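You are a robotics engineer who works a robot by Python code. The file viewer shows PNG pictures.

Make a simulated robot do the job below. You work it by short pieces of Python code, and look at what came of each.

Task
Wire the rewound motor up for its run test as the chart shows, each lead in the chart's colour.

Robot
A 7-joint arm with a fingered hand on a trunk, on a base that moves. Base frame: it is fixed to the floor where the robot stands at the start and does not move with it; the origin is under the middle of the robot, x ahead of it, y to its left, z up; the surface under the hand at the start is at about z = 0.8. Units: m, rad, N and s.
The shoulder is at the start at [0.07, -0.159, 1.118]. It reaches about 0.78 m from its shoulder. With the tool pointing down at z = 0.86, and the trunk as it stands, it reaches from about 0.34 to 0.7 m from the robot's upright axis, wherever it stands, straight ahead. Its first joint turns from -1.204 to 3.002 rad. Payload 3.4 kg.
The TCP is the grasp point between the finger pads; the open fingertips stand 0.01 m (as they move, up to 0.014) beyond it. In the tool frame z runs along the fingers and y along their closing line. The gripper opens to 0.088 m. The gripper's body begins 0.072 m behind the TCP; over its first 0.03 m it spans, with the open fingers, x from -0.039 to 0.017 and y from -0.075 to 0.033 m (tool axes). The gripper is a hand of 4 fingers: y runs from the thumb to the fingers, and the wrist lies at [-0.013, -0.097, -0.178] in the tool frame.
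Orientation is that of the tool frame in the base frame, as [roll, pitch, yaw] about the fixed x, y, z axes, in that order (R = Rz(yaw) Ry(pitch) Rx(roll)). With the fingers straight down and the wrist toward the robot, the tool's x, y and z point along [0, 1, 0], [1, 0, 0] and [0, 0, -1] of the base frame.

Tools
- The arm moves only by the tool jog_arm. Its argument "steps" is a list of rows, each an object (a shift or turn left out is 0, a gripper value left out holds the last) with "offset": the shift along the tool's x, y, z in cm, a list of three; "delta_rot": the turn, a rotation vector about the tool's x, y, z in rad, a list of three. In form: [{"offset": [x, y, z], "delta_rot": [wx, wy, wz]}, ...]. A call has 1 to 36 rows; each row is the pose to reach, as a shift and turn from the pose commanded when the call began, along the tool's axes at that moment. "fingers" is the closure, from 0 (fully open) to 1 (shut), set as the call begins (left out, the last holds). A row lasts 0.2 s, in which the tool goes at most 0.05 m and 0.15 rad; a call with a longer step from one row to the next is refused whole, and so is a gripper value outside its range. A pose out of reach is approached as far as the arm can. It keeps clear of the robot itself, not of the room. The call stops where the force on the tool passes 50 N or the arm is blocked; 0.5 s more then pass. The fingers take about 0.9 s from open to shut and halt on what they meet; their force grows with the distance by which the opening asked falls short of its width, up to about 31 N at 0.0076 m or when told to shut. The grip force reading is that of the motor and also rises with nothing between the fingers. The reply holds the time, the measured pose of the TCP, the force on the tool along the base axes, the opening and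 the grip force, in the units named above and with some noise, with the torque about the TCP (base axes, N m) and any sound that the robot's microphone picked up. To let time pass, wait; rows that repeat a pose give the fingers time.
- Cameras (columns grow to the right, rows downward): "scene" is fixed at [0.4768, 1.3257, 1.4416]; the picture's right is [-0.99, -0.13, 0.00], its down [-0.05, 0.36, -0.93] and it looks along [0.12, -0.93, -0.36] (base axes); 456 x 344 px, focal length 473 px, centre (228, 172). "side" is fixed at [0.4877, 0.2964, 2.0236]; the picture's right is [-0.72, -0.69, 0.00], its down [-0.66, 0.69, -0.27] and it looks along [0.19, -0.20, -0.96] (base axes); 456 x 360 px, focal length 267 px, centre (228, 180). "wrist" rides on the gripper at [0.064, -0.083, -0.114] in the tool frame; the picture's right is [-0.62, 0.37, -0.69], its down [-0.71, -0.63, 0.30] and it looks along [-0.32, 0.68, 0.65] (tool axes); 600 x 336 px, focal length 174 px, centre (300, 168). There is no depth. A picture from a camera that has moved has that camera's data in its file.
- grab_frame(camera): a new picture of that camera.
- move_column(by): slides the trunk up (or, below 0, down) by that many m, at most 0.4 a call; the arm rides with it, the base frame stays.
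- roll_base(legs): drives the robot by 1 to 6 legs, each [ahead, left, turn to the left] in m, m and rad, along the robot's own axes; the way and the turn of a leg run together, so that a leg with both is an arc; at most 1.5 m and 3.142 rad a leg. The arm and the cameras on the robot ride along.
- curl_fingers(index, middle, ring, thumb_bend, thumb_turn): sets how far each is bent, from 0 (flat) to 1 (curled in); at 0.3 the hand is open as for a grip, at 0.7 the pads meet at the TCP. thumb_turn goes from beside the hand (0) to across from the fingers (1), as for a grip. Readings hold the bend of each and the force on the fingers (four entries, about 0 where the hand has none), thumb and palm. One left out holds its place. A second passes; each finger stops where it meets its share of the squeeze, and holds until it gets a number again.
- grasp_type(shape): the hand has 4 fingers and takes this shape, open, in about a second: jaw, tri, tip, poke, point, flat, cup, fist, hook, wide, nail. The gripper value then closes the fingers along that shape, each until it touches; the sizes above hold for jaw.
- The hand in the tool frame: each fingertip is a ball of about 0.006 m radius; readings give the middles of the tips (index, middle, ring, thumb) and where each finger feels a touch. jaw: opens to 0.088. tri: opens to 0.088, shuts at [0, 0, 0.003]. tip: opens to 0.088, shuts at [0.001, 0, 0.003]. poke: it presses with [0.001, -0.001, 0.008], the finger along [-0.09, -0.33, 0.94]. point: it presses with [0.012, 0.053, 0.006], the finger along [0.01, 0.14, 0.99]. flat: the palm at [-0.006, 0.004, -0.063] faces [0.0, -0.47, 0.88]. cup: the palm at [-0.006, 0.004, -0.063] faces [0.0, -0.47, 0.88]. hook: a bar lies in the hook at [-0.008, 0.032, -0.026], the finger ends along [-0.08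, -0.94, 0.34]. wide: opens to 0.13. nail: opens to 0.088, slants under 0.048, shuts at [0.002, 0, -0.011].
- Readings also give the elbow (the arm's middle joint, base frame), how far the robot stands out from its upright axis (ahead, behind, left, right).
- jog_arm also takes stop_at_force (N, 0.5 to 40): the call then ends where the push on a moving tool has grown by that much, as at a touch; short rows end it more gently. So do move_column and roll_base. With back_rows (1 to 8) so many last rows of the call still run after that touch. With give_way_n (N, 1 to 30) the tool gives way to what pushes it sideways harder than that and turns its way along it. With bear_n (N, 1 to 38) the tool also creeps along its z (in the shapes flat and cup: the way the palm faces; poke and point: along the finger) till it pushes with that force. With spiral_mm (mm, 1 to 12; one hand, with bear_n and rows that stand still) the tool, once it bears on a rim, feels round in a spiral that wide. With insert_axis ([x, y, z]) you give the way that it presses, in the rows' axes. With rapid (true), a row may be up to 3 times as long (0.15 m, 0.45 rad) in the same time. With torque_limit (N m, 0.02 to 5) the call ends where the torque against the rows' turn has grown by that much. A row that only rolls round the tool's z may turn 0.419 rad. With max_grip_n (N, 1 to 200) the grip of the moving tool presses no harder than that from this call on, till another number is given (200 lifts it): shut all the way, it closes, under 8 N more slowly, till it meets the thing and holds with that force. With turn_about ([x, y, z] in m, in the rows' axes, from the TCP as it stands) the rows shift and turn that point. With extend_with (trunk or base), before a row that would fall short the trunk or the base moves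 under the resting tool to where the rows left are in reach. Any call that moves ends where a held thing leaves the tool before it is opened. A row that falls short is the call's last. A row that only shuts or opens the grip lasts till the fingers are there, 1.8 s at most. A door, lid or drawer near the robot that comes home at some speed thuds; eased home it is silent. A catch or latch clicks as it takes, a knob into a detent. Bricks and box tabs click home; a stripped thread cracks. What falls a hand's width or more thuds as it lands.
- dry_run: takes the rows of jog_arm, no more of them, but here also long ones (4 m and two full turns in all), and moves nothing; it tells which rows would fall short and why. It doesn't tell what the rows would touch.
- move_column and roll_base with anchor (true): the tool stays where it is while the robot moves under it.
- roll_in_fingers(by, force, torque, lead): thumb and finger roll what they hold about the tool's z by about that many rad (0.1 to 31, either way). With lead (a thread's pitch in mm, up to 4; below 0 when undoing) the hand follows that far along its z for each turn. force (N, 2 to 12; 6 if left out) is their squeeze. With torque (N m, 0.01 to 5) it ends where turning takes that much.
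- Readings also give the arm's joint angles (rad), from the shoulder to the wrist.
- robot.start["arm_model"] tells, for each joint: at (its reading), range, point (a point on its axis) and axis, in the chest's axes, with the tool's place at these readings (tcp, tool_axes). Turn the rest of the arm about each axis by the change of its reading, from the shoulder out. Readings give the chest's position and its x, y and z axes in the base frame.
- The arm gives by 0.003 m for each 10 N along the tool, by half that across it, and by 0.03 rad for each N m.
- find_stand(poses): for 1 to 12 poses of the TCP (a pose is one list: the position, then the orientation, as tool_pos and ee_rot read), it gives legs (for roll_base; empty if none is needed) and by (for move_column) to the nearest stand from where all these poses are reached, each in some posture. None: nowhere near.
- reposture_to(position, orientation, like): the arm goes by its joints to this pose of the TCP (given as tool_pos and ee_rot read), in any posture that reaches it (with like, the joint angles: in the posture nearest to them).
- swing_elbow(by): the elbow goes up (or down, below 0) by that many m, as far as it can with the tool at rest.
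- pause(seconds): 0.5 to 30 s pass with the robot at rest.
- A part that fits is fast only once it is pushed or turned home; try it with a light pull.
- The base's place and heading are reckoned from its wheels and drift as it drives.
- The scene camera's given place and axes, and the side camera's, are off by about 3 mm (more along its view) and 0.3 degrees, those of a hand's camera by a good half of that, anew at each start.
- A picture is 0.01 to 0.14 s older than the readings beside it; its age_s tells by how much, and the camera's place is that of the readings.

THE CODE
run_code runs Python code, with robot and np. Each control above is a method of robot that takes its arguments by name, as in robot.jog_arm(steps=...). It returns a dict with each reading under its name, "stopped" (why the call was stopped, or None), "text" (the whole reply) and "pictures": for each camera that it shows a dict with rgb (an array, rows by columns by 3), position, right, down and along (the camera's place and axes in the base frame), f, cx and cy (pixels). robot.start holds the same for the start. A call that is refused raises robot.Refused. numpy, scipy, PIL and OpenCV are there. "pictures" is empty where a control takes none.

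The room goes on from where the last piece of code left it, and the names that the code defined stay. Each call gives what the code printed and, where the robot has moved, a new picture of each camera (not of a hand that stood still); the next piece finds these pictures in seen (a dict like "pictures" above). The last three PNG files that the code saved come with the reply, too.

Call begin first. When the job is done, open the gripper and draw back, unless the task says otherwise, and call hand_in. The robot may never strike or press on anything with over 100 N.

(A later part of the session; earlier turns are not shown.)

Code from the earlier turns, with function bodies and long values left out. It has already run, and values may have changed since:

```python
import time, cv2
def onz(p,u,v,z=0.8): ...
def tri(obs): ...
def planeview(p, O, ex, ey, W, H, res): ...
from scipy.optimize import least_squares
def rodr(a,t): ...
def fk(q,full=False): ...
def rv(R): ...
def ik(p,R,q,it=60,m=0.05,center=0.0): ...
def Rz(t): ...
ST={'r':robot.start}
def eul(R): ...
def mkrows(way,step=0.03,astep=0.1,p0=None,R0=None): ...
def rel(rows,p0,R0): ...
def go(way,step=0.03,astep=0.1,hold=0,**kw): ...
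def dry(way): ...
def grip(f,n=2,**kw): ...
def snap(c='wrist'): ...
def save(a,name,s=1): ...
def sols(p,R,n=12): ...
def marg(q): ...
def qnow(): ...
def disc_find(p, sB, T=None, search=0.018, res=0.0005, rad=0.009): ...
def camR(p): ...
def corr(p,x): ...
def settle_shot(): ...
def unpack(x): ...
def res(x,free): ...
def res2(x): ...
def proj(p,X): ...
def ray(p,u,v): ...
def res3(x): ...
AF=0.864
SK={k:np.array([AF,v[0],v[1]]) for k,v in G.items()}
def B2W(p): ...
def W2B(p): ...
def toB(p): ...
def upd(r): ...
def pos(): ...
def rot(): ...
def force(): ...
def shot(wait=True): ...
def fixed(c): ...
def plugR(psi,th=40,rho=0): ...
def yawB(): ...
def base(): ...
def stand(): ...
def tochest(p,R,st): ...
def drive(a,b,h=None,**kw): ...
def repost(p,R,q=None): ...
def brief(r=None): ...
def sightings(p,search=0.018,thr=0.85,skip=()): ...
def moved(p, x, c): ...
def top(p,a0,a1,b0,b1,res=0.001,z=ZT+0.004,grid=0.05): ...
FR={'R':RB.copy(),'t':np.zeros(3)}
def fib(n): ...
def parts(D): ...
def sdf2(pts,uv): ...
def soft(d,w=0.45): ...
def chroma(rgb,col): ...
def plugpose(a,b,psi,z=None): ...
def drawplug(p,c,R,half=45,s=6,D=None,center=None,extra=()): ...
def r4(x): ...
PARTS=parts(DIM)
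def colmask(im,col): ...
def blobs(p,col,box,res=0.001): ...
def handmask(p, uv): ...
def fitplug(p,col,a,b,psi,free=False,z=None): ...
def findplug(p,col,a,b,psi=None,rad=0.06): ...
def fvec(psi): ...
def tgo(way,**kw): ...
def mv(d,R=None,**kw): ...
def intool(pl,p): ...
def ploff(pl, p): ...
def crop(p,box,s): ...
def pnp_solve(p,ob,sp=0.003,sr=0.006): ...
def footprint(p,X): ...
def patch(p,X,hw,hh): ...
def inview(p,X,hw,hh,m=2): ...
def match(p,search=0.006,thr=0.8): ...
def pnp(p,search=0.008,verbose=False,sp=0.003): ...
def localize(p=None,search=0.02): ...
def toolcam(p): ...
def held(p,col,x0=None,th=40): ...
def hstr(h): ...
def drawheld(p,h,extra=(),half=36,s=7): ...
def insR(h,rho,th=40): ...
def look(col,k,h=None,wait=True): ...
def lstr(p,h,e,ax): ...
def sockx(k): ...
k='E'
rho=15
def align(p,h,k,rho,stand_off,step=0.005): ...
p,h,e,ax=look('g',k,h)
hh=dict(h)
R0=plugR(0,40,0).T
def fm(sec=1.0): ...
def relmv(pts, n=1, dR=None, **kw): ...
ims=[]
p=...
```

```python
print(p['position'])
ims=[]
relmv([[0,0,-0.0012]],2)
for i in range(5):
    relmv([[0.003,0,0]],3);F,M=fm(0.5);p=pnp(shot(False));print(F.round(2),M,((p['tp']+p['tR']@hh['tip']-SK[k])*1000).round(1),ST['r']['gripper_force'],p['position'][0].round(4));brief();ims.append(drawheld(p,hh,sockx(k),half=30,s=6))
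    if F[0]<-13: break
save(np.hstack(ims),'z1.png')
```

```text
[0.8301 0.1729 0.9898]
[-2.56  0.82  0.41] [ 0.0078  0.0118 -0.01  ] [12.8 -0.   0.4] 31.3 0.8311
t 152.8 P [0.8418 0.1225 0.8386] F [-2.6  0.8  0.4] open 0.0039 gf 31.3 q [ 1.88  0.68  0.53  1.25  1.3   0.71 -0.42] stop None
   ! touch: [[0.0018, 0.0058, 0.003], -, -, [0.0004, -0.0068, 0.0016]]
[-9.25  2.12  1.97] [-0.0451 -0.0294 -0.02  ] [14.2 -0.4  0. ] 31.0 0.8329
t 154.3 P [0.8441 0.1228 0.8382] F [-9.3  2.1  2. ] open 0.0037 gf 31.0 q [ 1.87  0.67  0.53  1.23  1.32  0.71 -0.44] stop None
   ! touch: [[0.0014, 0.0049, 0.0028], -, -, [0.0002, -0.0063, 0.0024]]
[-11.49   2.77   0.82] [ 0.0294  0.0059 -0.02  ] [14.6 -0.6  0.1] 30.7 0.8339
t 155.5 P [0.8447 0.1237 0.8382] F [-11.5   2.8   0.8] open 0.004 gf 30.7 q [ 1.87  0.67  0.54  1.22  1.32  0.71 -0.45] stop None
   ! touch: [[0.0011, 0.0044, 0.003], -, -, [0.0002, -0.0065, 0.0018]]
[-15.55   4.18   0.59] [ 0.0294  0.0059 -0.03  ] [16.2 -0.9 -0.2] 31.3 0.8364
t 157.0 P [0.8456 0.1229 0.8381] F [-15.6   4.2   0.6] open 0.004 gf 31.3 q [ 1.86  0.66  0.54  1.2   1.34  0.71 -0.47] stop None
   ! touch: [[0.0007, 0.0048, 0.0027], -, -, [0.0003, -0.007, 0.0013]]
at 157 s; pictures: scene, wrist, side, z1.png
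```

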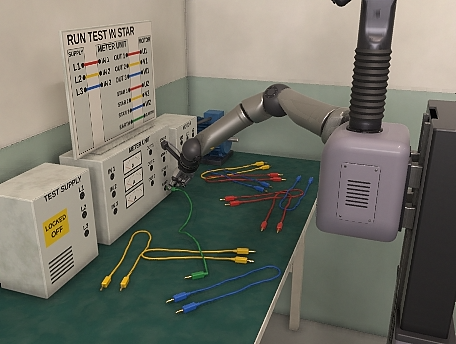

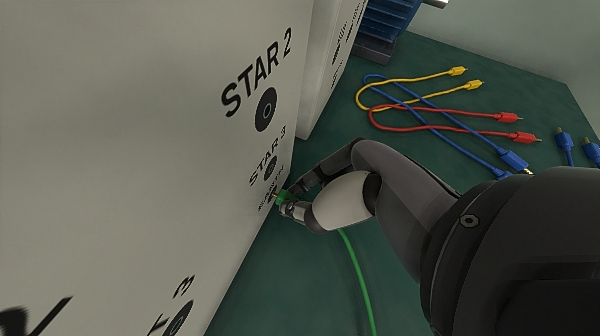

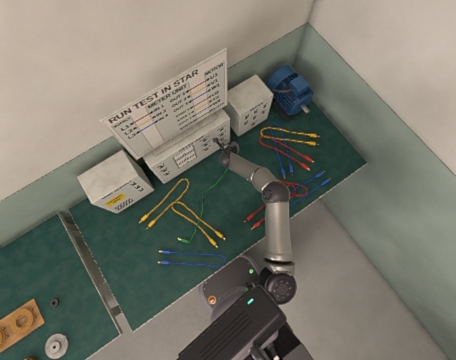

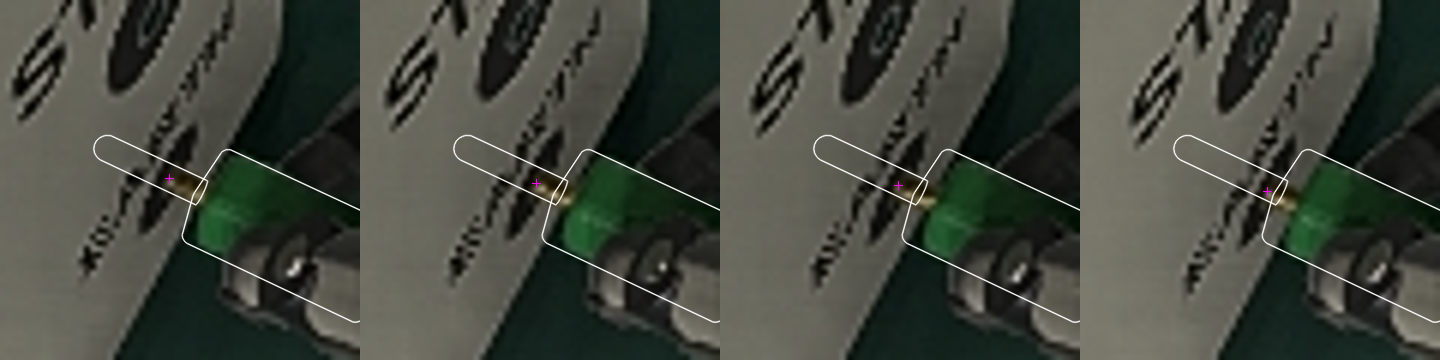

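```python
ims=[]
for i in range(4):
    d=[0,np.clip(F[1]*0.0006,-0.002,0.002),np.clip(F[2]*0.0006,-0.002,0.002)]
    relmv([d],2);F,M=fm(0.5);p=pnp(shot(False));print(np.round(d,4),F.round(2),M,((p['tp']+p['tR']@hh['tip']-SK[k])*1000).round(1),ST['r']['gripper_force'],p['position'][0].round(4));ims.append(drawheld(p,hh,sockx(k),half=30,s=6))
save(np.hstack(ims),'z1.png');save(crop(fixed('scene'),(150,130,230,210),8),'z2.png')
```

```text
[0.     0.002  0.0004] [-8.97  1.97 -1.18] [0.0196 0.0549 0.03  ] [19.8  0.7 -0.2] 30.5 0.8396
[ 0.      0.0012 -0.0007] [-8.71  0.53 -0.38] [0.0294 0.0059 0.    ] [19.8  0.9 -0.4] 30.7 0.8396
[ 0.      0.0003 -0.0002] [-6.89 -0.89  0.3 ] [0.   0.   0.04] [19.6  1.5  0.2] 30.9 0.8384
[ 0.     -0.0005  0.0002] [-7.5  -0.67  0.47] [0.0686 0.0137 0.04  ] [19.9  1.2 -0.4] 31.3 0.8394
at 162 s; pictures: scene, wrist, side, z1.png, z2.png
```

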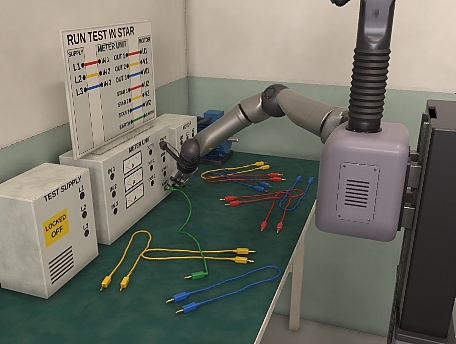

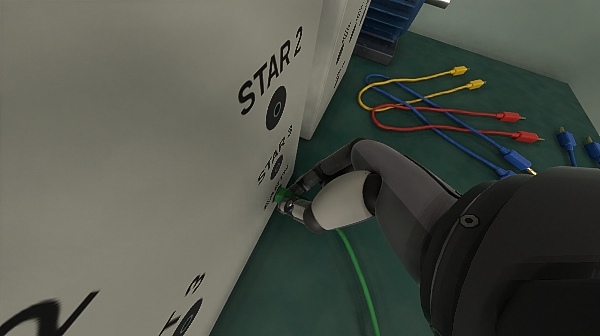

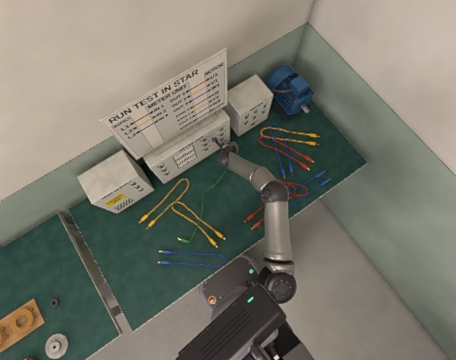

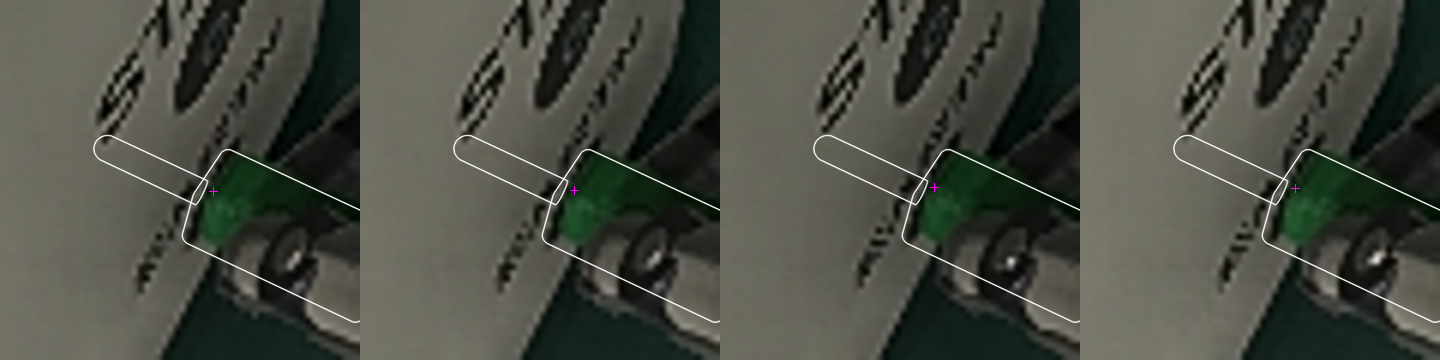

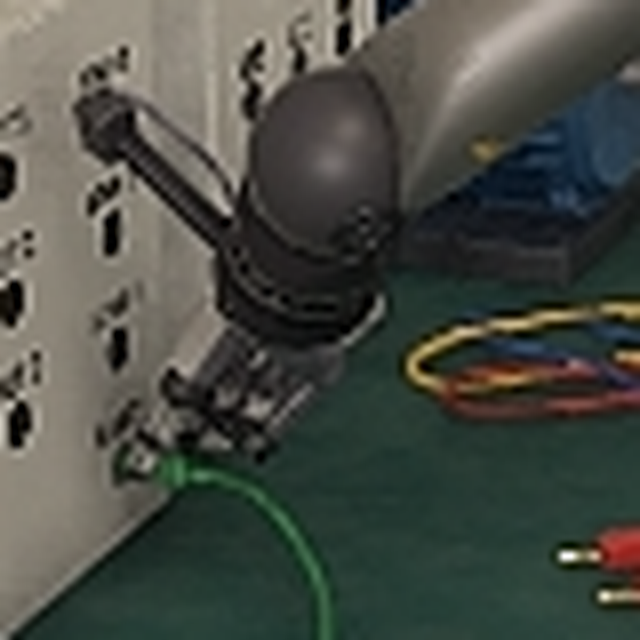

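```python
ims=[]
def st(tag):
    global F,p
    F,M=fm(0.5);p=pnp(shot(False));print(tag,F.round(2),((p['tp']+p['tR']@hh['tip']-SK[k])*1000).round(1),ST['r']['gripper_force'],p['position'][0].round(4))
    ims.append(drawplug(p,SK[k]-[0.015,0,0],np.eye(3),half=30,s=6))
r=relmv([[0.003,0.0005,0]],3);brief();st('push')
for i in range(8):
    relmv([[-0.003 if F[0]<-5 else -0.0015,np.clip(F[1]*0.0005,-0.002,0.002),np.clip(F[2]*0.0005,-0.002,0.002)]],2);st('back')
    if F[0]>1.5: break
relmv([[0.002,0,0]],2);st('neutral')
r=grip(0.72,3);brief();st('open')
save(np.hstack(ims[:1]+ims[-3:]),'z1.png')
```

```text
t 162.6 P [0.8499 0.1246 0.8383] F [-12.1   0.3   0.4] open 0.0042 gf 31.4 q [ 1.85  0.65  0.55  1.18  1.35  0.71 -0.47] stop None
   ! touch: [[0.0006, 0.0056, 0.0024], -, -, [0.0014, -0.0061, 0.002]]
push [-11.83  -0.85   0.8 ] [20.6  1.2 -0.5] 30.8 0.8405
back [-9.4  -0.72 -1.55] [20.3  1.4  0.5] 31.1 0.8395
back [-3.16 -1.52  0.68] [19.6  1.4  0.2] 31.1 0.8383
back [-0.93 -2.19  0.36] [19.3  0.8  0. ] 31.5 0.8378
back [ 2.33 -1.02 -1.19] [18.9  0.7 -0.5] 30.8 0.8381
neutral [-0.68 -1.81 -0.28] [19.3  0.1  0. ] 14.3 0.8378
t 171.9 P [0.8496 0.1248 0.837 ] F [-0.3 -0.7  0.2] open 0.0227 gf 0.1 q [ 1.86  0.66  0.54  1.21  1.32  0.71 -0.45] stop None
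open [0.29 0.25 0.1 ] [19.7  0.5 -0.4] 0.0 0.8388
at 172 s; pictures: scene, wrist, side, z1.png
```

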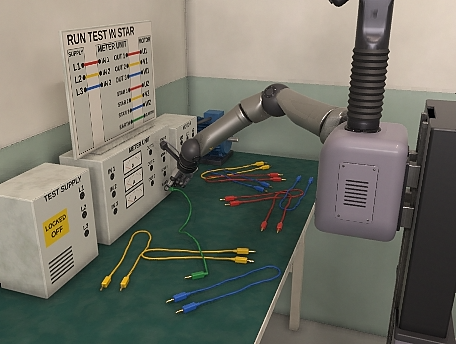

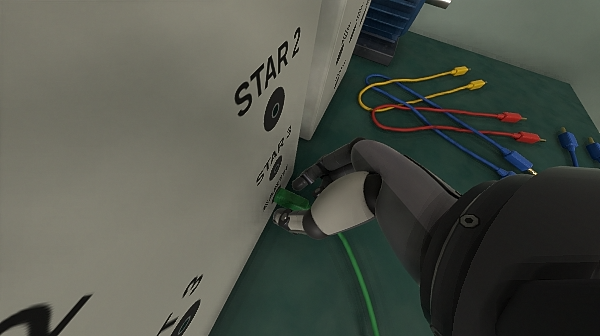

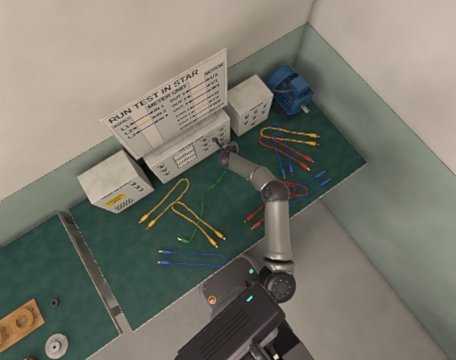

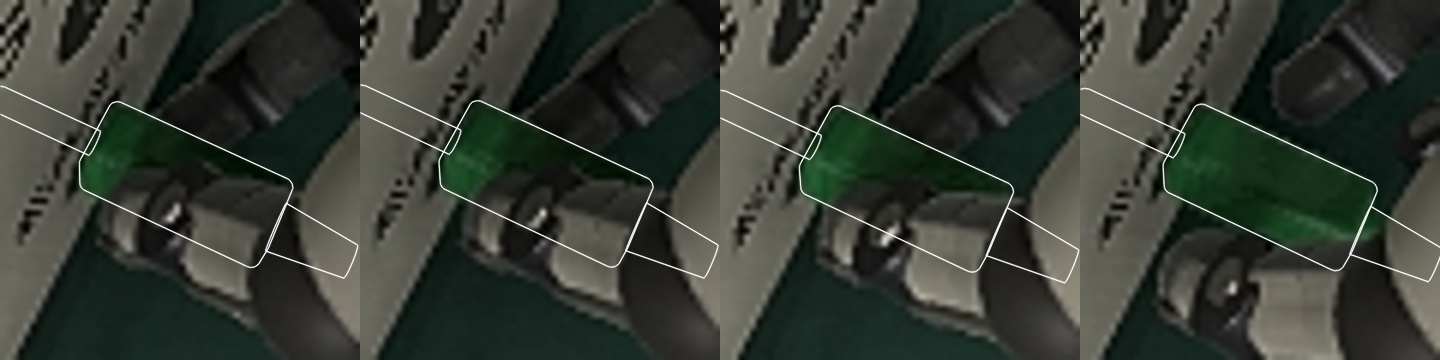

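```python
lib11=r'''
def fm(sec=0.5):
    r=upd(robot.pause(seconds=sec));return force(),FR['R'].T@np.array(r['moment'])
def relmv(pts,n=1,hold=0,**kw):
    R=rot();rows=[];a=np.zeros(3)
    for b in pts:
        b=np.asarray(b,float)
        for i in range(1,n+1): rows.append({'offset':[float(v) for v in R.T@(a+(b-a)*i/n)*100]})
        a=b
    return upd(robot.jog_arm(steps=rows+[rows[-1]]*hold,**kw))
def mv(d,R=None,**kw): return go([(pos()+np.asarray(d,float),R)],**kw)
def ploff(pl,p):
    d=pl['R'].T@(p['tp']+p['tR']@[0,-0.0005,0.003]-pl['c']);y=p['tR'][:,1]
    return d,np.degrees(np.arctan2(y@pl['R'][:,0],-y@pl['R'][:,1]))
IMS=[];CUR={}
def show(name='z1.png',n=4):
    if not IMS: return
    L=[cv2.resize(a,(360,360),interpolation=cv2.INTER_AREA) if a.shape[:2]!=(360,360) else a for a in IMS]
    n=min(n,len(L))
    while len(L)%n: L.append(L[0]*0)
    save(np.vstack([np.hstack(L[i:i+n]) for i in range(0,len(L),n)]),name);IMS.clear()
def hover(a,b,psi,th=44,via=()):
    tgo(list(via)+[(np.array([a,b,0.855])-0.035*fvec(psi),plugR(psi,th,0))],step=0.025)
def pick(col,a,b,psi,th=44,rad=0.03,fwd=0.001,lift=0.04):
    p=shot();pl=findplug(p,col,a,b,psi,rad)
    print('plug',pl['c'][:2],round(pl['psi'],1),'rms',round(pl['rms'],2));IMS.append(drawplug(p,pl['c'],pl['R'],30,6))
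    if pl['rms']>0.2 or abs(pl['psi']-psi)>40: show();raise RuntimeError('doubtful plug fit')
    if abs(ST['r']['opening']-0.023)>0.004: grip(0.7,2)
    Rg=plugR(pl['psi'],th,0);pg=pl['c']+fwd*fvec(pl['psi'])-Rg@[0,-0.0005,0.003]
    tgo([(pg+[0,0,0.025],Rg)],step=0.015)
    r=go([(pg+[0,0,0.007],Rg)],step=0.004,stop_at_force=2.5)
    for i in range(3):
        p=shot();pl=fitplug(p,col,*pl['c'][:2],pl['psi']);d,dy=ploff(pl,p)
        if abs(d[1])<0.0013 and abs(d[0]-fwd)<0.002 and abs(dy)<3: break
        mv(pl['R']@[fwd-d[0],-d[1],0],Rz(np.radians(-dy))@rot(),step=0.004,stop_at_force=2.5)
    r=relmv([[0,0,-0.012]],10,stop_at_force=1.5);tch=r.get('touch')
    p=shot();pl=fitplug(p,col,*pl['c'][:2],pl['psi']);d,dy=ploff(pl,p)
    print('down: off mm',(d*1000).round(1),'dyaw',round(dy,1),'F',force().round(1),'touch',ST['r'].get('touch'));IMS.append(drawplug(p,pl['c'],pl['R'],30,6))
    if d[2]>0.0042 or abs(d[1])>0.004: show();raise RuntimeError('not low enough or off centre')
    r=grip(1.0,3);ff=r['finger forces']
    r=relmv([[0,0,0.01],[0,0,lift]],3)
    p=shot();h=held(p,col,th=th);h['th']=th;print('open',r['opening'],'ff',ff[0],ST['r']['finger forces'][0],hstr(h),r['stopped']);IMS.append(drawheld(p,h,half=30,s=6))
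    CUR['h']=h;CUR['col']=col;CUR['th']=th
    if ST['r']['finger forces'][0]<5 or ST['r']['opening']<0.002: show();raise RuntimeError('not held')
    return h
def look(k,wait=True):
    p=pnp(shot(wait));h=held(p,CUR['col'],CUR['h']['x'],CUR['th']);CUR['h']=h
    return p,h,p['tp']+p['tR']@h['tip']-SK[k],p['tR']@h['R'][:,0]
def align(p,h,k,rho,stand_off,step=0.005,turn=True):
    Rw=insR(h,rho,CUR['th']) if turn else p['tR'];pw=SK[k]-[stand_off,0,0]-Rw@h['tip']
    return go([(pos()+pw-p['tp'],Rw@p['tR'].T@rot())],step=step,astep=0.05,stop_at_force=4)
def prepose(k,rho,back=0.08,up=0.03):
    h=CUR['h'];R=insR(h,rho,CUR['th']);return SK[k]-[back,0,-up]-R@h['tip'],R
def approach(k,rho):
    CUR['k']=k;CUR['rho']=rho
    localize();h=CUR['h']=held(shot(False),CUR['col'],CUR['h']['x'],CUR['th'])
    w=[prepose(k,rho,0.028,0)];t=dry(w+[prepose(k,rho,-0.028,0)])
    if not t.startswith('every'): raise RuntimeError(t[:600])
    r=go(w,step=0.005,stop_at_force=4)
    if r['stopped']: brief();raise RuntimeError('stopped on approach')
    p,h,e,ax=look(k);align(p,h,k,rho,0.010)
    p,h,e,ax=look(k);align(p,h,k,rho,0.005,turn=np.degrees(np.hypot(*ax[1:]))>1.5)
    for i in range(4):
        p,h,e,ax=look(k)
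        if np.hypot(*e[1:])<0.0009 and e[0]>-0.008: break
        relmv([[max(0,min(0.002,-0.004-e[0])),-e[1]*0.8,-e[2]*0.8]],2)
    print(lstr(p,h,e,ax),'cam a',p['position'][0].round(3));IMS.append(drawheld(p,h,sockx(k),30,6));CUR['e']=e
def depth(k):
    p=pnp(shot(False),sp=0.0015);return p,p['tp']+p['tR']@CUR['h']['tip']-SK[k]
def enter():
    k=CUR['k'];e=CUR['e']
    r=relmv([[0.0065-e[0],-e[1]*0.7,-e[2]*0.7]],12,stop_at_force=3);F,M=fm();p,d=depth(k)
    print('enter',(d*1000).round(1),F.round(1),'stop' if r['stopped'] else '')
    IMS.append(drawheld(p,CUR['h'],sockx(k),30,6));return d,F
def push(fmax=13,nmax=25):
    k=CUR['k'];F,M=fm();p,d=depth(k);log=[];good=0
    for i in range(nmax):
        lat=np.hypot(F[1],F[2])
        fw=0.003 if F[0]>-7 else 0.002 if F[0]>-fmax+2 else 0.0008 if F[0]>-fmax else 0
        if lat>2.0: fw=min(fw,0.001) if F[0]>-7 else 0
        if F[0]<-fmax-4: fw=-0.001
        s=np.clip(F[1:]*0.00055,-0.002,0.002)
        if fw==0 and lat<1.2 and d[0]<0.018:
            t=i*2.2;s=0.0015*np.array([np.cos(t),np.sin(t)])
        r=relmv([[fw,*s]],2);F,M=fm();p,d=depth(k)
        log.append('%.0f/%.0f,%.1f,%.1f'%(d[0]*1000,-F[0],F[1],F[2]))
        if p['position'][0]>AF-0.02: print('camera near the panel');break
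        if F[0]<-fmax+1.5 and np.hypot(F[1],F[2])<1.6 and d[0]>0.0185: good+=1
        if good>=2: break
    print('push depth/F:',' '.join(log));IMS.append(drawplug(p,SK[k]-[0.015,0,0],np.eye(3),30,6))
    return good>=2
def seat_gap(p,k,col):
    x=np.zeros(5);c0=SK[k]-[0.015,0,0]
    uv0=proj(p,c0).astype(int);U,V=np.meshgrid(np.arange(max(0,uv0[0]-50),min(600,uv0[0]+50)),np.arange(max(0,uv0[1]-50),min(336,uv0[1]+50)));uv=np.stack([U,V],-1).reshape(-1,2)
    bd=sdf2(proj(p,c0+PARTS[0]),uv)[0];s=(uv-proj(p,c0))@(lambda v:v/np.linalg.norm(v))(proj(p,c0+[0.01,0,0])-proj(p,c0))
    m=(bd<4)&(s>0);uv=uv[m];px=p['rgb'][uv[:,1],uv[:,0]].astype(float);ch=chroma(px,col)
    fg=np.percentile(ch[bd[m]<0],55);bg=np.percentile(ch,15);al=np.clip((ch-bg)/(fg-bg)*1.15,0,1)
    def f(y):
        R=rodr([1.,0,0],y[3]);return np.r_[soft(sdf2(proj(p,c0+y[:3]+PARTS[0]@R.T),uv)[0])-al,y[1:3]/0.0005,y[3]/1.0]
    r=least_squares(f,[0,0,0,-np.radians(-CUR.get('rho',0))],x_scale=[0.001]*3+[0.1],max_nfev=20)
    return -r.x[0],rodr([1.,0,0],r.x[3]),c0+r.x[:3]
def release(pull=True,back=0.06):
    k=CUR['k'];F,M=fm();lg=[]
    for i in range(9):
        relmv([[-0.003 if F[0]<-5 else -0.0012,*np.clip(F[1:]*0.0005,-0.002,0.002)]],2);F,M=fm()
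        if F[0]>(1.2 if pull else -1.5): break
    Fp=F[0]
    if pull:
        relmv([[0.005,0,0]],3);F,M=fm();F2=F[0];relmv([[-0.003,0,0]],2)
    grip(0.72,3);p=pnp(shot(),sp=0.0015);g,R,c=seat_gap(p,k,CUR['col']);IMS.append(drawplug(p,c,R,30,6))
    print('released',k,'pull N',round(Fp,1),'gap mm',round(g*1000,1),'pnp',p['n'])
    z=rot()[:,2];r=relmv([-z*0.02,-z*back-[0.02,0,0]],4,stop_at_force=4)
    if r['stopped']: brief()
def insert(k,rho):
    approach(k,rho);d,F=enter()
    if d[0]<0.0035 or F[0]<-4.5: show();raise RuntimeError('pin may have missed the hole')
    if not push(): show();raise RuntimeError('not home')
    release()
def sidetop(box=(0.38,0.9,-0.42,0.88),res=0.001): return top(fixed('side'),*box,res=res)
'''
open('lib11.py','w').write(lib11);exec(lib11)
z=rot()[:,2];r=relmv([-z*0.02,-z*0.06-[0.02,0,0]],4,stop_at_force=4);brief()
p=pnp(shot());CUR['rho']=15;g,R,c=seat_gap(p,'E','g');print(g);IMS.append(drawplug(p,c,R,30,6))
hover(0.605,0.515,35,via=[([0.72,0.25,0.95],plugR(10,44,0))])
p=shot();print(blobs(p,'g',(0.5,0.75,0.4,0.65)));IMS.append(top(p,0.5,0.75,0.4,0.65,0.25/360));show()
```

```text
t 175.8 P [0.7941 0.1106 0.8856] F [-0.1  0.1  0.2] open 0.0227 gf 0.0 q [ 2.16  0.85  0.43  1.56  1.19  0.81 -0.39] stop None
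0.0006073721003643481
[(np.float64(0.5838995327102803), np.float64(0.5196588785046725), np.float64(30.488237019710667))]
at 182 s; pictures: scene, wrist, side, z1.png
```

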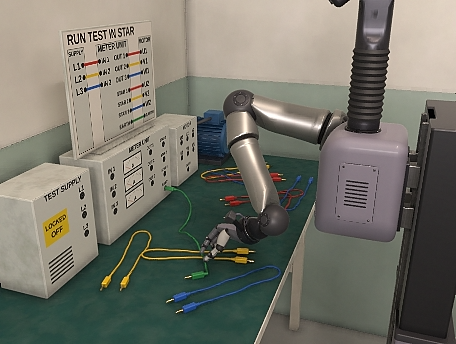

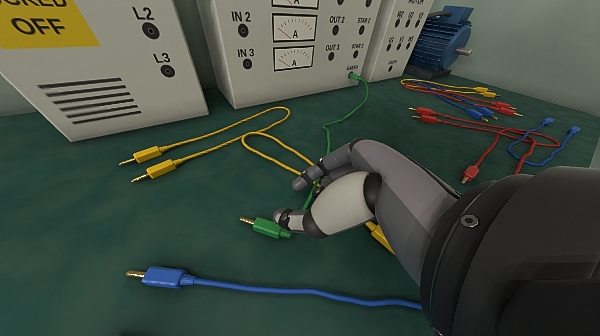

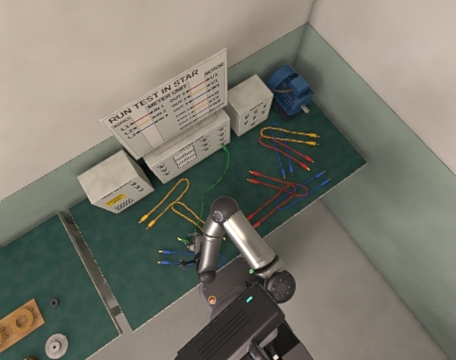

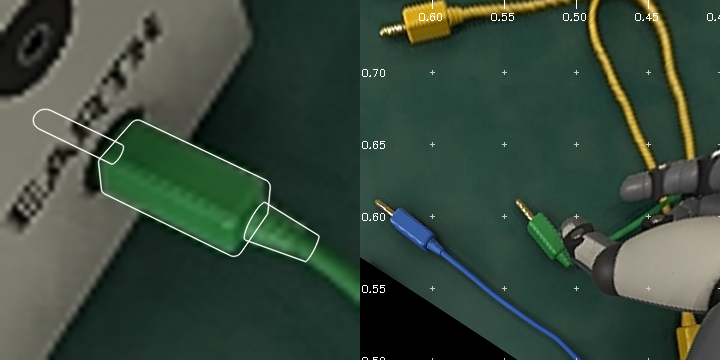

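```python
brief();hover(0.584,0.52,30);h=pick('g',0.584,0.52,30);brief();show()
```

```text
t 182.1 P [0.5771 0.4979 0.8527] F [-0.1 -0.3  0.3] open 0.0227 gf 0.0 q [1.84 0.04 0.81 2.35 0.72 1.71 0.58] stop None
plug [0.5873 0.5197] 39.1 rms 0.08
down: off mm [ 0.8 -0.   2.3] dyaw 0.8 F [-0.1 -0.1  0.2] touch [None, None, None, [-0.0045, -0.0207, 0.0102]]
open 0.005 ff 13.9 13.0 held mm [-0.2  0.6 -1.1] yaw/pitch/roll [ 4.9 -1.7 -4.5] rms 0.08 None
t 192.7 P [0.5868 0.5175 0.8483] F [ 0.   0.3 -0.2] open 0.005 gf 13.8 q [ 1.92 -0.07  0.76  2.3   0.74  1.58  0.61] stop None
   ! touch: [[0.0008, 0.0042, 0.0041], -, -, [0.0005, -0.008, 0.0016]]
at 193 s; pictures: scene, wrist, side, z1.png
```

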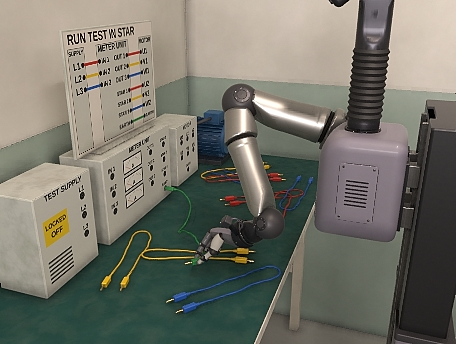

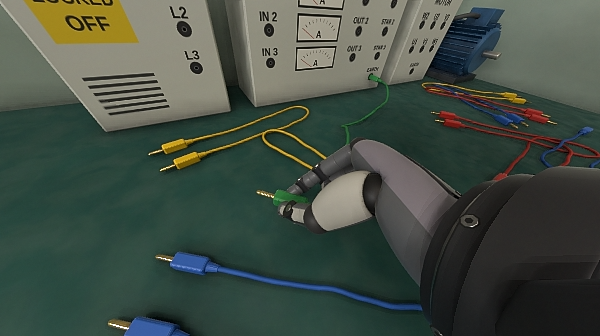

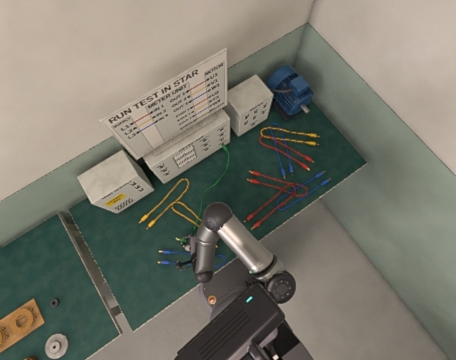

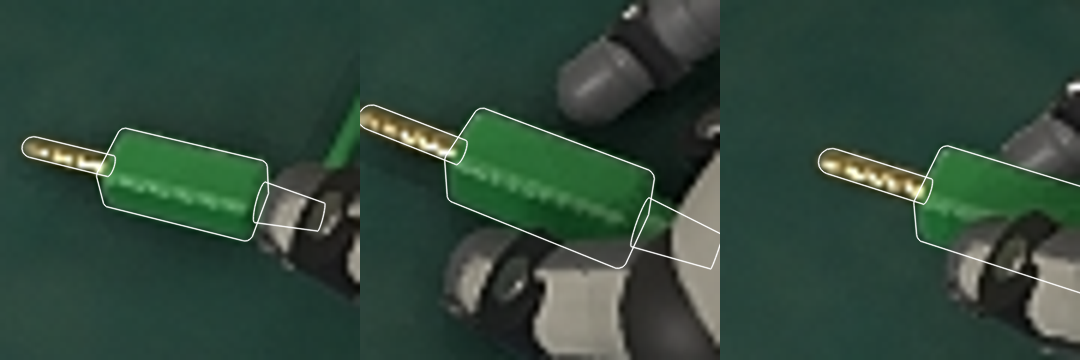

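```python
tgo([([0.68,0.45,0.92],plugR(10,44,0))],step=0.02)
drive(0.2,0.25);localize()
tgo([prepose('EM',15)],step=0.02);brief()
insert('EM',15);brief();show()
```

```text
base [ 0.197  0.245 -0.219] None
localize good 26 of 28 shift mm [-1.3  0.1  1. ] yaw -0.19
t 201.6 P [ 0.7488 -0.0612  0.8717] F [-1.  -0.4  0.8] open 0.0059 gf 13.8 q [2.16 0.85 0.45 1.89 0.9  1.03 0.13] stop None
   ! touch: [[0.0011, 0.0038, 0.0027], -, -, [0.0007, -0.0077, 0.0018]]
localize good 10 of 11 shift mm [0.6 2.9 0.2] yaw 0.01
tip-sock mm [-3.8  3.5  1.3] axis deg [ 5.8 -2.4] pnp n 8 dx [-0.4  0.1  0.1] | held mm [1.3 0.6 0.7] yaw/pitch/roll [7.7 1.3 7. ] rms 0.14 cam a 0.802
enter [ 2.3 -1.7 -1.2] [-1.4 -0.3 -0.2] stop
Traceback (most recent call last):
  File "code34", line 5, in <module>
    insert('EM',15);brief();show()
    ~~~~~~^^^^^^^^^
RuntimeError: pin may have missed the hole
at 218 s; pictures: scene, wrist, side, z1.png
```

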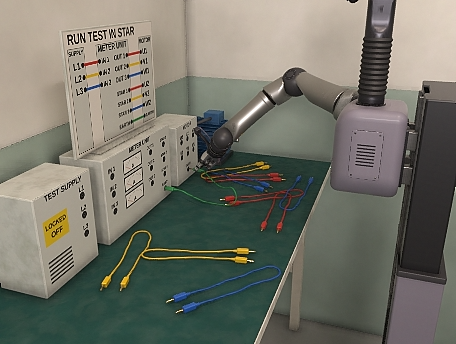

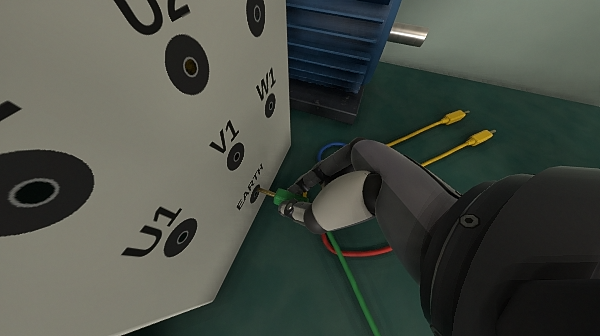

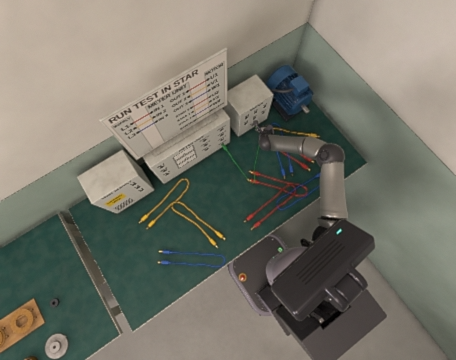

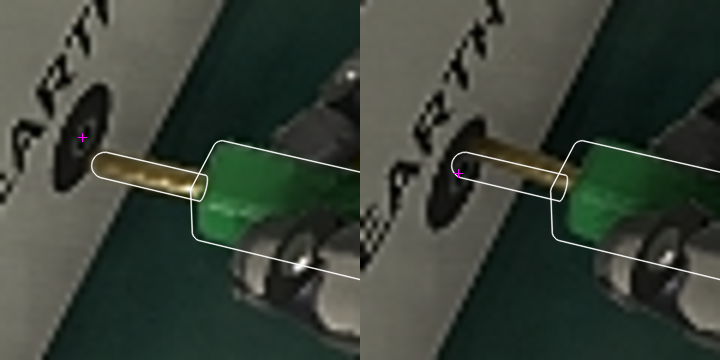

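```python
relmv([[-0.007,0,0]],4)
for i in range(5):
    p,h,e,ax=look('EM');print(lstr(p,h,e,ax),ST['r']['finger forces'][0],ST['r']['gripper_force'],force().round(1));IMS.append(drawheld(p,h,sockx('EM'),30,6))
    if i==2: relmv([[0,-e[1],-e[2]]],2)
show(n=5);save(crop(fixed('scene'),(150,130,290,230),6),'z2.png')
```

```text
tip-sock mm [-4.  -5.8  1.2] axis deg [-1.8  2. ] pnp n 8 dx [-1.4 -0.7 -0. ] | held mm [0.3 0.7 0.6] yaw/pitch/roll [ 1.5 -4.9  8.9] rms 0.12 12.9 13.7 [-0.3  0.  -0. ]
tip-sock mm [-4.  -6.5  1.2] axis deg [-3.1  2.1] pnp n 8 dx [-1.4 -0.7  0. ] | held mm [0.3 0.7 0.6] yaw/pitch/roll [ 0.2 -5.3  9. ] rms 0.11 13.3 14.1 [ 0.2  0.1 -0.3]
tip-sock mm [-4.1 -6.1  1.5] axis deg [-2.2  3. ] pnp n 8 dx [-1.4 -0.7  0.1] | held mm [0.3 0.5 0.4] yaw/pitch/roll [ 1.4 -5.9  8.8] rms 0.11 13.6 13.8 [-0.  -0.3 -0.2]
tip-sock mm [-4.8  0.3  1.4] axis deg [-1.3  2.1] pnp n 7 dx [-1.  -0.2  0.1] | held mm [-0.   0.5  1.1] yaw/pitch/roll [ 2.  -5.   9.2] rms 0.14 13.7 13.4 [ 0.4  0.1 -0. ]
tip-sock mm [-4.9  0.2  1.3] axis deg [-1.6  1.7] pnp n 7 dx [-1.  -0.3  0. ] | held mm [-0.2  0.7  1.2] yaw/pitch/roll [ 1.6 -4.6  9. ] rms 0.14 13.7 13.8 [-0.1 -0.3 -0.2]
at 224 s; pictures: scene, wrist, side, z1.png, z2.png
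```

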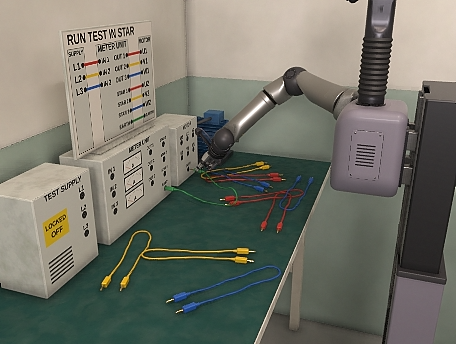

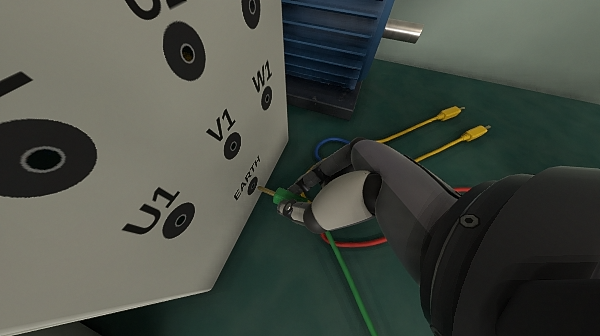

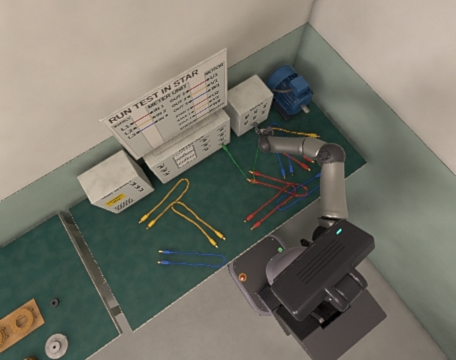

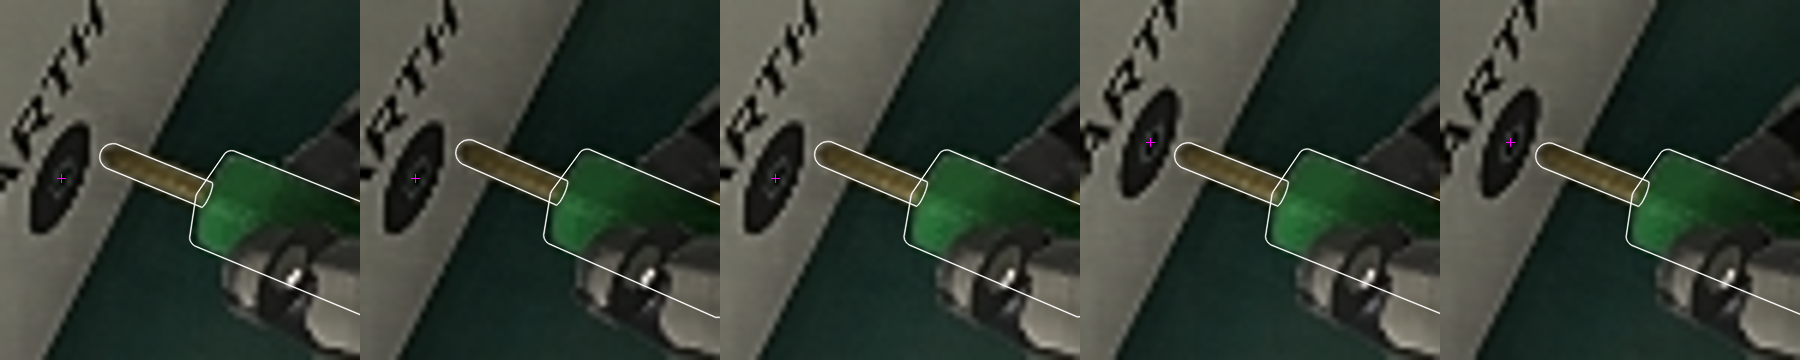

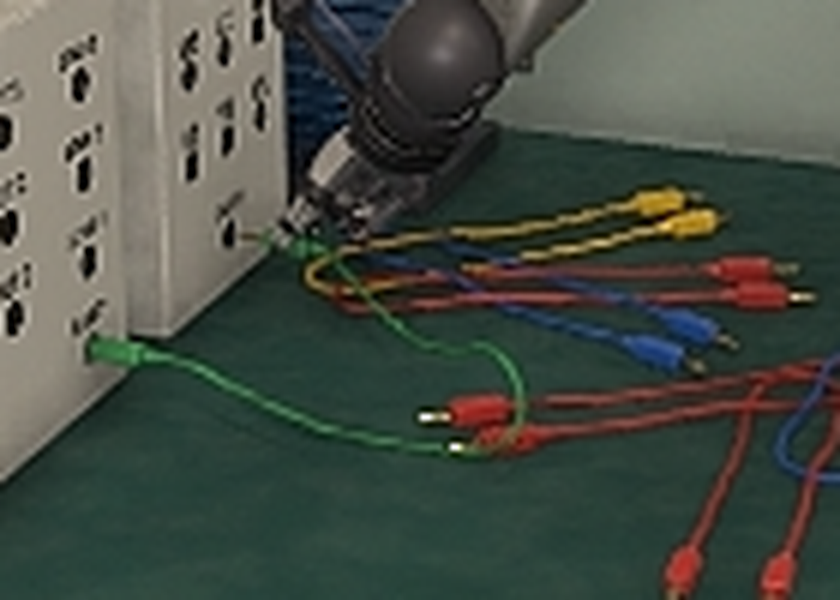

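```python
lib12=r'''
def fine(k,rho,nmax=8):
    ok=0;log=[]
    for i in range(nmax):
        p,h,e,ax=look(k);log.append('%.1f,%.1f,%.1f/%.0f,%.0f'%(*(e*1000),*np.degrees(ax[1:])))
        if np.degrees(np.hypot(*ax[1:]))>4.5 and i<nmax-3: align(p,h,k,rho,0.005);ok=0;continue
        if np.hypot(*e[1:])<0.001 and e[0]>-0.0065:
            ok+=1
            if ok>=2: break
            continue
        ok=0;relmv([[max(-0.001,min(0.003,-0.004-e[0])),-e[1]*0.8,-e[2]*0.8]],2)
    else: p,h,e,ax=look(k)
    print('fine',' '.join(log),'|',hstr(h),'pnp',p['n'],'cam a',p['position'][0].round(3));IMS.append(drawheld(p,h,sockx(k),30,6));CUR['e']=e
def approach(k,rho):
    CUR['k']=k;CUR['rho']=rho
    localize();h=CUR['h']=held(shot(False),CUR['col'],CUR['h']['x'],CUR['th'])
    w=[prepose(k,rho,0.028,0)];t=dry(w+[prepose(k,rho,-0.028,0)])
    if not t.startswith('every'): raise RuntimeError(t[:600])
    r=go(w,step=0.005,stop_at_force=4)
    if r['stopped']: brief();raise RuntimeError('stopped on approach')
    p,h,e,ax=look(k);align(p,h,k,rho,0.010)
    p,h,e,ax=look(k);align(p,h,k,rho,0.005,turn=np.degrees(np.hypot(*ax[1:]))>1.5)
def finish(k,rho):
    for t in range(3):
        fine(k,rho);d,F=enter()
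        if d[0]>0.004 and F[0]>-4.5: break
        relmv([[-0.007,0,0]],4)
    else: show();raise RuntimeError('pin missed the hole')
    if not push(): show();raise RuntimeError('not home')
    release()
def insert(k,rho):
    approach(k,rho);finish(k,rho)
'''
open('lib12.py','w').write(lib12);exec(lib12)
finish('EM',15);brief();show()
```

```text
fine -4.9,0.4,1.8/-1,2 -3.8,0.8,-0.9/-1,-1 -4.2,0.6,-0.9/-1,-0 -4.1,-0.8,0.1/-1,1 -4.1,-0.9,-0.3/-1,1 | held mm [0.1 0.5 0.6] yaw/pitch/roll [ 1.4 -3.6  9.6] rms 0.14 pnp 7 cam a 0.802
enter [ 5.9 -0.7  0.4] [-2.  -0.5 -0.4] 
push depth/F: 8/3,-0.1,-0.2 11/3,-0.2,-0.1 13/4,-0.3,1.0 15/8,0.1,0.1 16/9,-0.1,0.7 17/12,0.5,-0.1 17/11,0.9,0.1 20/9,0.6,0.2 20/10,1.5,0.5 21/13,0.1,0.7 21/15,-0.4,-0.8
released EM pull N 3.0 gap mm 0.1 pnp 7
t 260.7 P [ 0.7909 -0.0705  0.882 ] F [ 0.3 -0.3 -0.5] open 0.0272 gf 0.1 q [ 2.13  0.79  0.47  1.7   1.    0.91 -0.02] stop None
at 261 s; pictures: scene, wrist, side, z1.png
```

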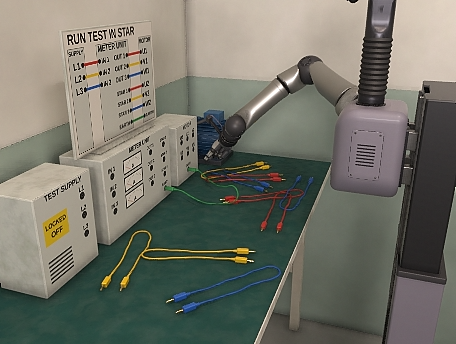

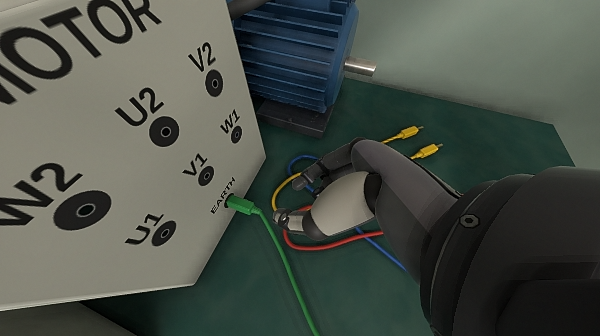

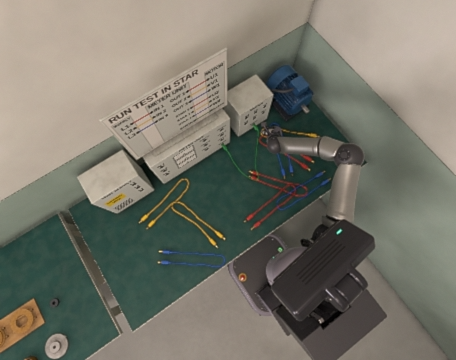

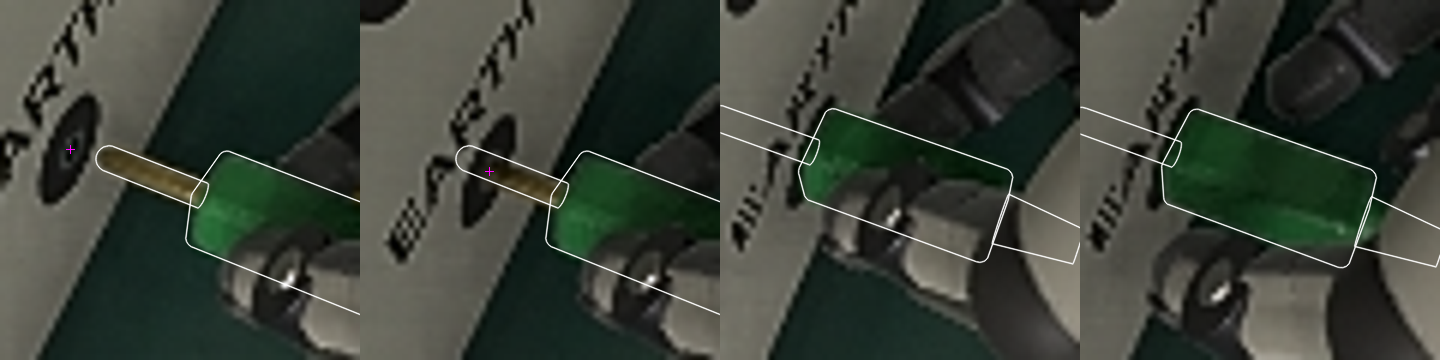

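```python
lib13=r'''
def boxd(P,lo,hi): return np.linalg.norm(np.maximum(0,np.maximum(np.array(lo)-P,P-np.array(hi))),axis=-1)
def armpts(q,st):
    tp,R,pts,_=fk(q,True);Rc=Rz(np.radians(st[2]));o=np.array([st[0],st[1],st[3]])
    S_,E_,W_=pts[1],pts[3],pts[5];L=[]
    for t in (0.4,0.7,1.0): L.append((S_+(E_-S_)*t,0.06))
    L.append((pts[4],0.06))
    for t in (0.35,0.7): L.append((pts[4]+(W_-pts[4])*t,0.05))
    L+=[(W_,0.05),(pts[6],0.045),(tp+R@[-0.012,-0.05,-0.11],0.04),(tp+R@[0.068,-0.09,-0.122],0.025)]
    return np.array([Rc@p+o for p,_ in L]),np.array([r for _,r in L])
def clear(q,st):
    P,r=armpts(q,st)
    d=[P[:,1]+0.435,boxd(P,[0.39,-0.45,0.7],[1.1,2,0.815]),boxd(P,[0.864,-0.15,0.8],[1.1,0.72,1.045]),boxd(P,[0.91,0.05,1.0],[1.1,0.49,1.37]),boxd(P,[0.725,-0.37,0.8],[1.1,-0.205,0.99]),1.017-P[:,0]]
    return (np.min(d,0)-r).min()
def selfclear(q):
    P,r=armpts(q,(0,0,0,0));return (np.minimum(boxd(P[2:],[-0.2,-0.11,-0.15],[0.13,0.11,0.12]),boxd(P[2:],[-0.2,-0.16,0.1],[0.1,0.16,0.6]))-r[2:]).min()
def score(q,st): return min(marg(q)/0.5,clear(q,st)/0.05,selfclear(q)/0.05,(q[3]-0.3)/0.5)
def ikB(p,R,st,q,**kw):
    pc,Rc=tochest(p,R,st);return ik(pc,Rc,q,**kw)
def improve(p,R,st,q,n=8):
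    # slide along the self-motion to a better score
    best=q;sb=score(q,st)
    for sg in (1,-1):
        qq=q;prev=None
        for i in range(n):
            pp,RR,pts,axs=fk(qq,True);N=np.linalg.svd(np.vstack([np.cross(axs,pp-pts).T,0.25*axs.T]))[2][-1]
            N=N*np.sign(N@prev) if prev is not None else N*sg*np.sign(N[2]+1e-9)
            prev=N;qq,e=ikB(p,R,st,qq+0.15*N,it=8)
            if e>1e-3: break
            s=score(qq,st)
            if s>sb+0.02 and sb<1.2: best,sb=qq,s
            if s<sb-0.5: break
    return best,sb
def chain(way,st,q,n=2):
    # follow waypoints by continuation; returns worst score and postures at the waypoints
    out=[];w=9
    for (p,R) in way:
        q2,e=ikB(p,R,st,q,it=25)
        if e>1e-3: return -9,out
        q2,s=improve(p,R,st,q2,n);w=min(w,s,score((q+q2)/2,st)+0.2);q=q2;out.append(q)
    return w,out
QN=np.array([2.1,0.7,0.6,1.9,1.0,1.2,0.0])
def turnway(a,b,psi,th=44,zt=0.95,p0=None):
    p0=np.array([0.68,np.clip(b,0.0,0.6),zt]) if p0 is None else np.asarray(p0);p1=np.array([a,b,zt-0.03])
    n=max(2,int(abs(psi)/20))
    return [(p0+(p1-p0)*i/n,plugR(psi*i/n,th,0)) for i in range(n+1)]+[(np.array([a,b,0.855])-0.035*fvec(psi),plugR(psi,th,0)),(np.array([a,b,0.81]),plugR(psi,th,0))]
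'''
open('lib13.py','w').write(lib13);exec(lib13)
t0=time.time()
for nm,(a,b,psi) in {'blueC':(0.58,-0.06,155),'redC':(0.56,-0.16,199),'redC-':(0.56,-0.16,-161),'yelC':(0.64,-0.26,226),'yelC-':(0.64,-0.26,-134),'blueB':(0.46,-0.17,-90),'yelB':(0.51,0.40,191),'yelB-':(0.51,0.4,-169)}.items():
    res_=[]
    for sa in (0.1,0.25):
      for db in (0.15,0.3,0.45):
        for hd in (0,30,-30):
            st=(sa,max(b+db,-0.05),hd,1.2);way=turnway(a,b,psi)
            q,e=ikB(*way[0],st,QN,center=0.3)
            if e>1e-3: continue
            w,qs=chain(way,st,q)
            res_.append((w,st,qs[-1] if qs else q,len(qs)))
    res_.sort(key=lambda r:-r[0])
    for r_ in res_[:3]: print(nm,round(r_[0],2),np.round(r_[1],2),r_[2].round(2),r_[3])
print(time.time()-t0)
```

```text
blueC -0.32 [  0.25   0.09 -30.     1.2 ] [ 1.27  0.27  1.06  1.07 -0.48 -1.19 -1.1 ] 10
blueC -0.32 [ 0.1   0.09 30.    1.2 ] [ 1.47  0.81 -0.19  0.94 -2.19  1.49  1.34] 10
blueC -9 [0.1  0.09 0.   1.2 ] [ 1.29  0.75  1.5   0.97 -0.63 -1.45 -0.88] 8
redC -0.84 [ 0.1  -0.01 30.    1.2 ] [ 1.36  0.61 -0.15  0.69 -2.62  1.7   1.11] 12
redC -9 [ 0.1  -0.01  0.    1.2 ] [ 1.44  0.23  0.79  0.44 -0.34 -1.96 -1.55] 10
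redC -9 [0.1  0.14 0.   1.2 ] [ 1.36  0.96  1.36  0.93 -0.43 -1.32 -0.86] 7
redC- -0.84 [0.25 0.14 0.   1.2 ] [1.5  0.72 0.49 1.1  2.7  1.49 1.3 ] 11
redC- -0.84 [ 0.25 -0.01 30.    1.2 ] [1.77 1.21 0.25 1.62 2.73 1.11 1.48] 11
redC- -0.84 [ 0.1  -0.01 30.    1.2 ] [1.22 0.9  0.83 0.68 2.81 1.67 1.41] 11
yelC -1.0 [ 0.25 -0.05  0.    1.2 ] [ 1.41 -0.1  -0.38  0.74 -2.79  1.68  0.85] 14
yelC -9 [ 0.1  -0.05  0.    1.2 ] [ 1.38  0.46  1.25  0.53 -0.32 -1.42 -0.88] 8
yelC -9 [ 0.1  -0.05 30.    1.2 ] [ 1.64  0.8  -0.15  0.64 -2.42  1.75  1.63] 9
yelC- -1.0 [ 0.25 -0.05  0.    1.2 ] [1.4  0.22 0.45 0.74 2.7  1.69 1.16] 9
yelC- -1.0 [ 0.25 -0.05 30.    1.2 ] [1.6  0.93 0.29 1.23 2.65 1.42 1.15] 9
yelC- -1.0 [0.25 0.04 0.   1.2 ] [1.34 0.3  0.31 0.58 2.72 1.76 0.93] 9
blueB 0.52 [0.1  0.13 0.   1.2 ] [1.66 0.23 0.24 1.41 2.18 1.31 0.95] 7
blueB 0.52 [ 0.1  -0.02 30.    1.2 ] [1.66 0.69 0.38 1.67 2.13 1.3  1.31] 7
blueB 0.52 [  0.25   0.28 -30.     1.2 ] [1.65 0.24 0.36 1.55 1.68 1.34 0.94] 7
yelB 0.52 [  0.25   0.7  -30.     1.2 ] [ 1.44  0.12  0.46  0.86 -0.3  -1.59 -1.8 ] 12
yelB 0.42 [ 0.1   0.55 30.    1.2 ] [ 1.53  0.53 -0.4   1.13 -2.39  1.53  0.94] 12
yelB 0.4 [  0.25   0.55 -30.     1.2 ] [ 1.34  0.13  0.93  1.17 -0.65 -1.41 -1.32] 12
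yelB- 0.5 [  0.25   0.7  -30.     1.2 ] [1.35 0.25 0.81 0.86 2.51 1.66 1.47] 11
yelB- 0.4 [0.25 0.55 0.   1.2 ] [1.17 0.93 1.19 1.61 2.26 1.27 1.96] 11
yelB- 0.34 [ 0.1   0.55 30.    1.2 ] [1.15 1.21 1.11 1.13 2.62 1.45 1.62] 11
33.25040936470032
at 261 s; pictures: none, as the robot has not moved
```

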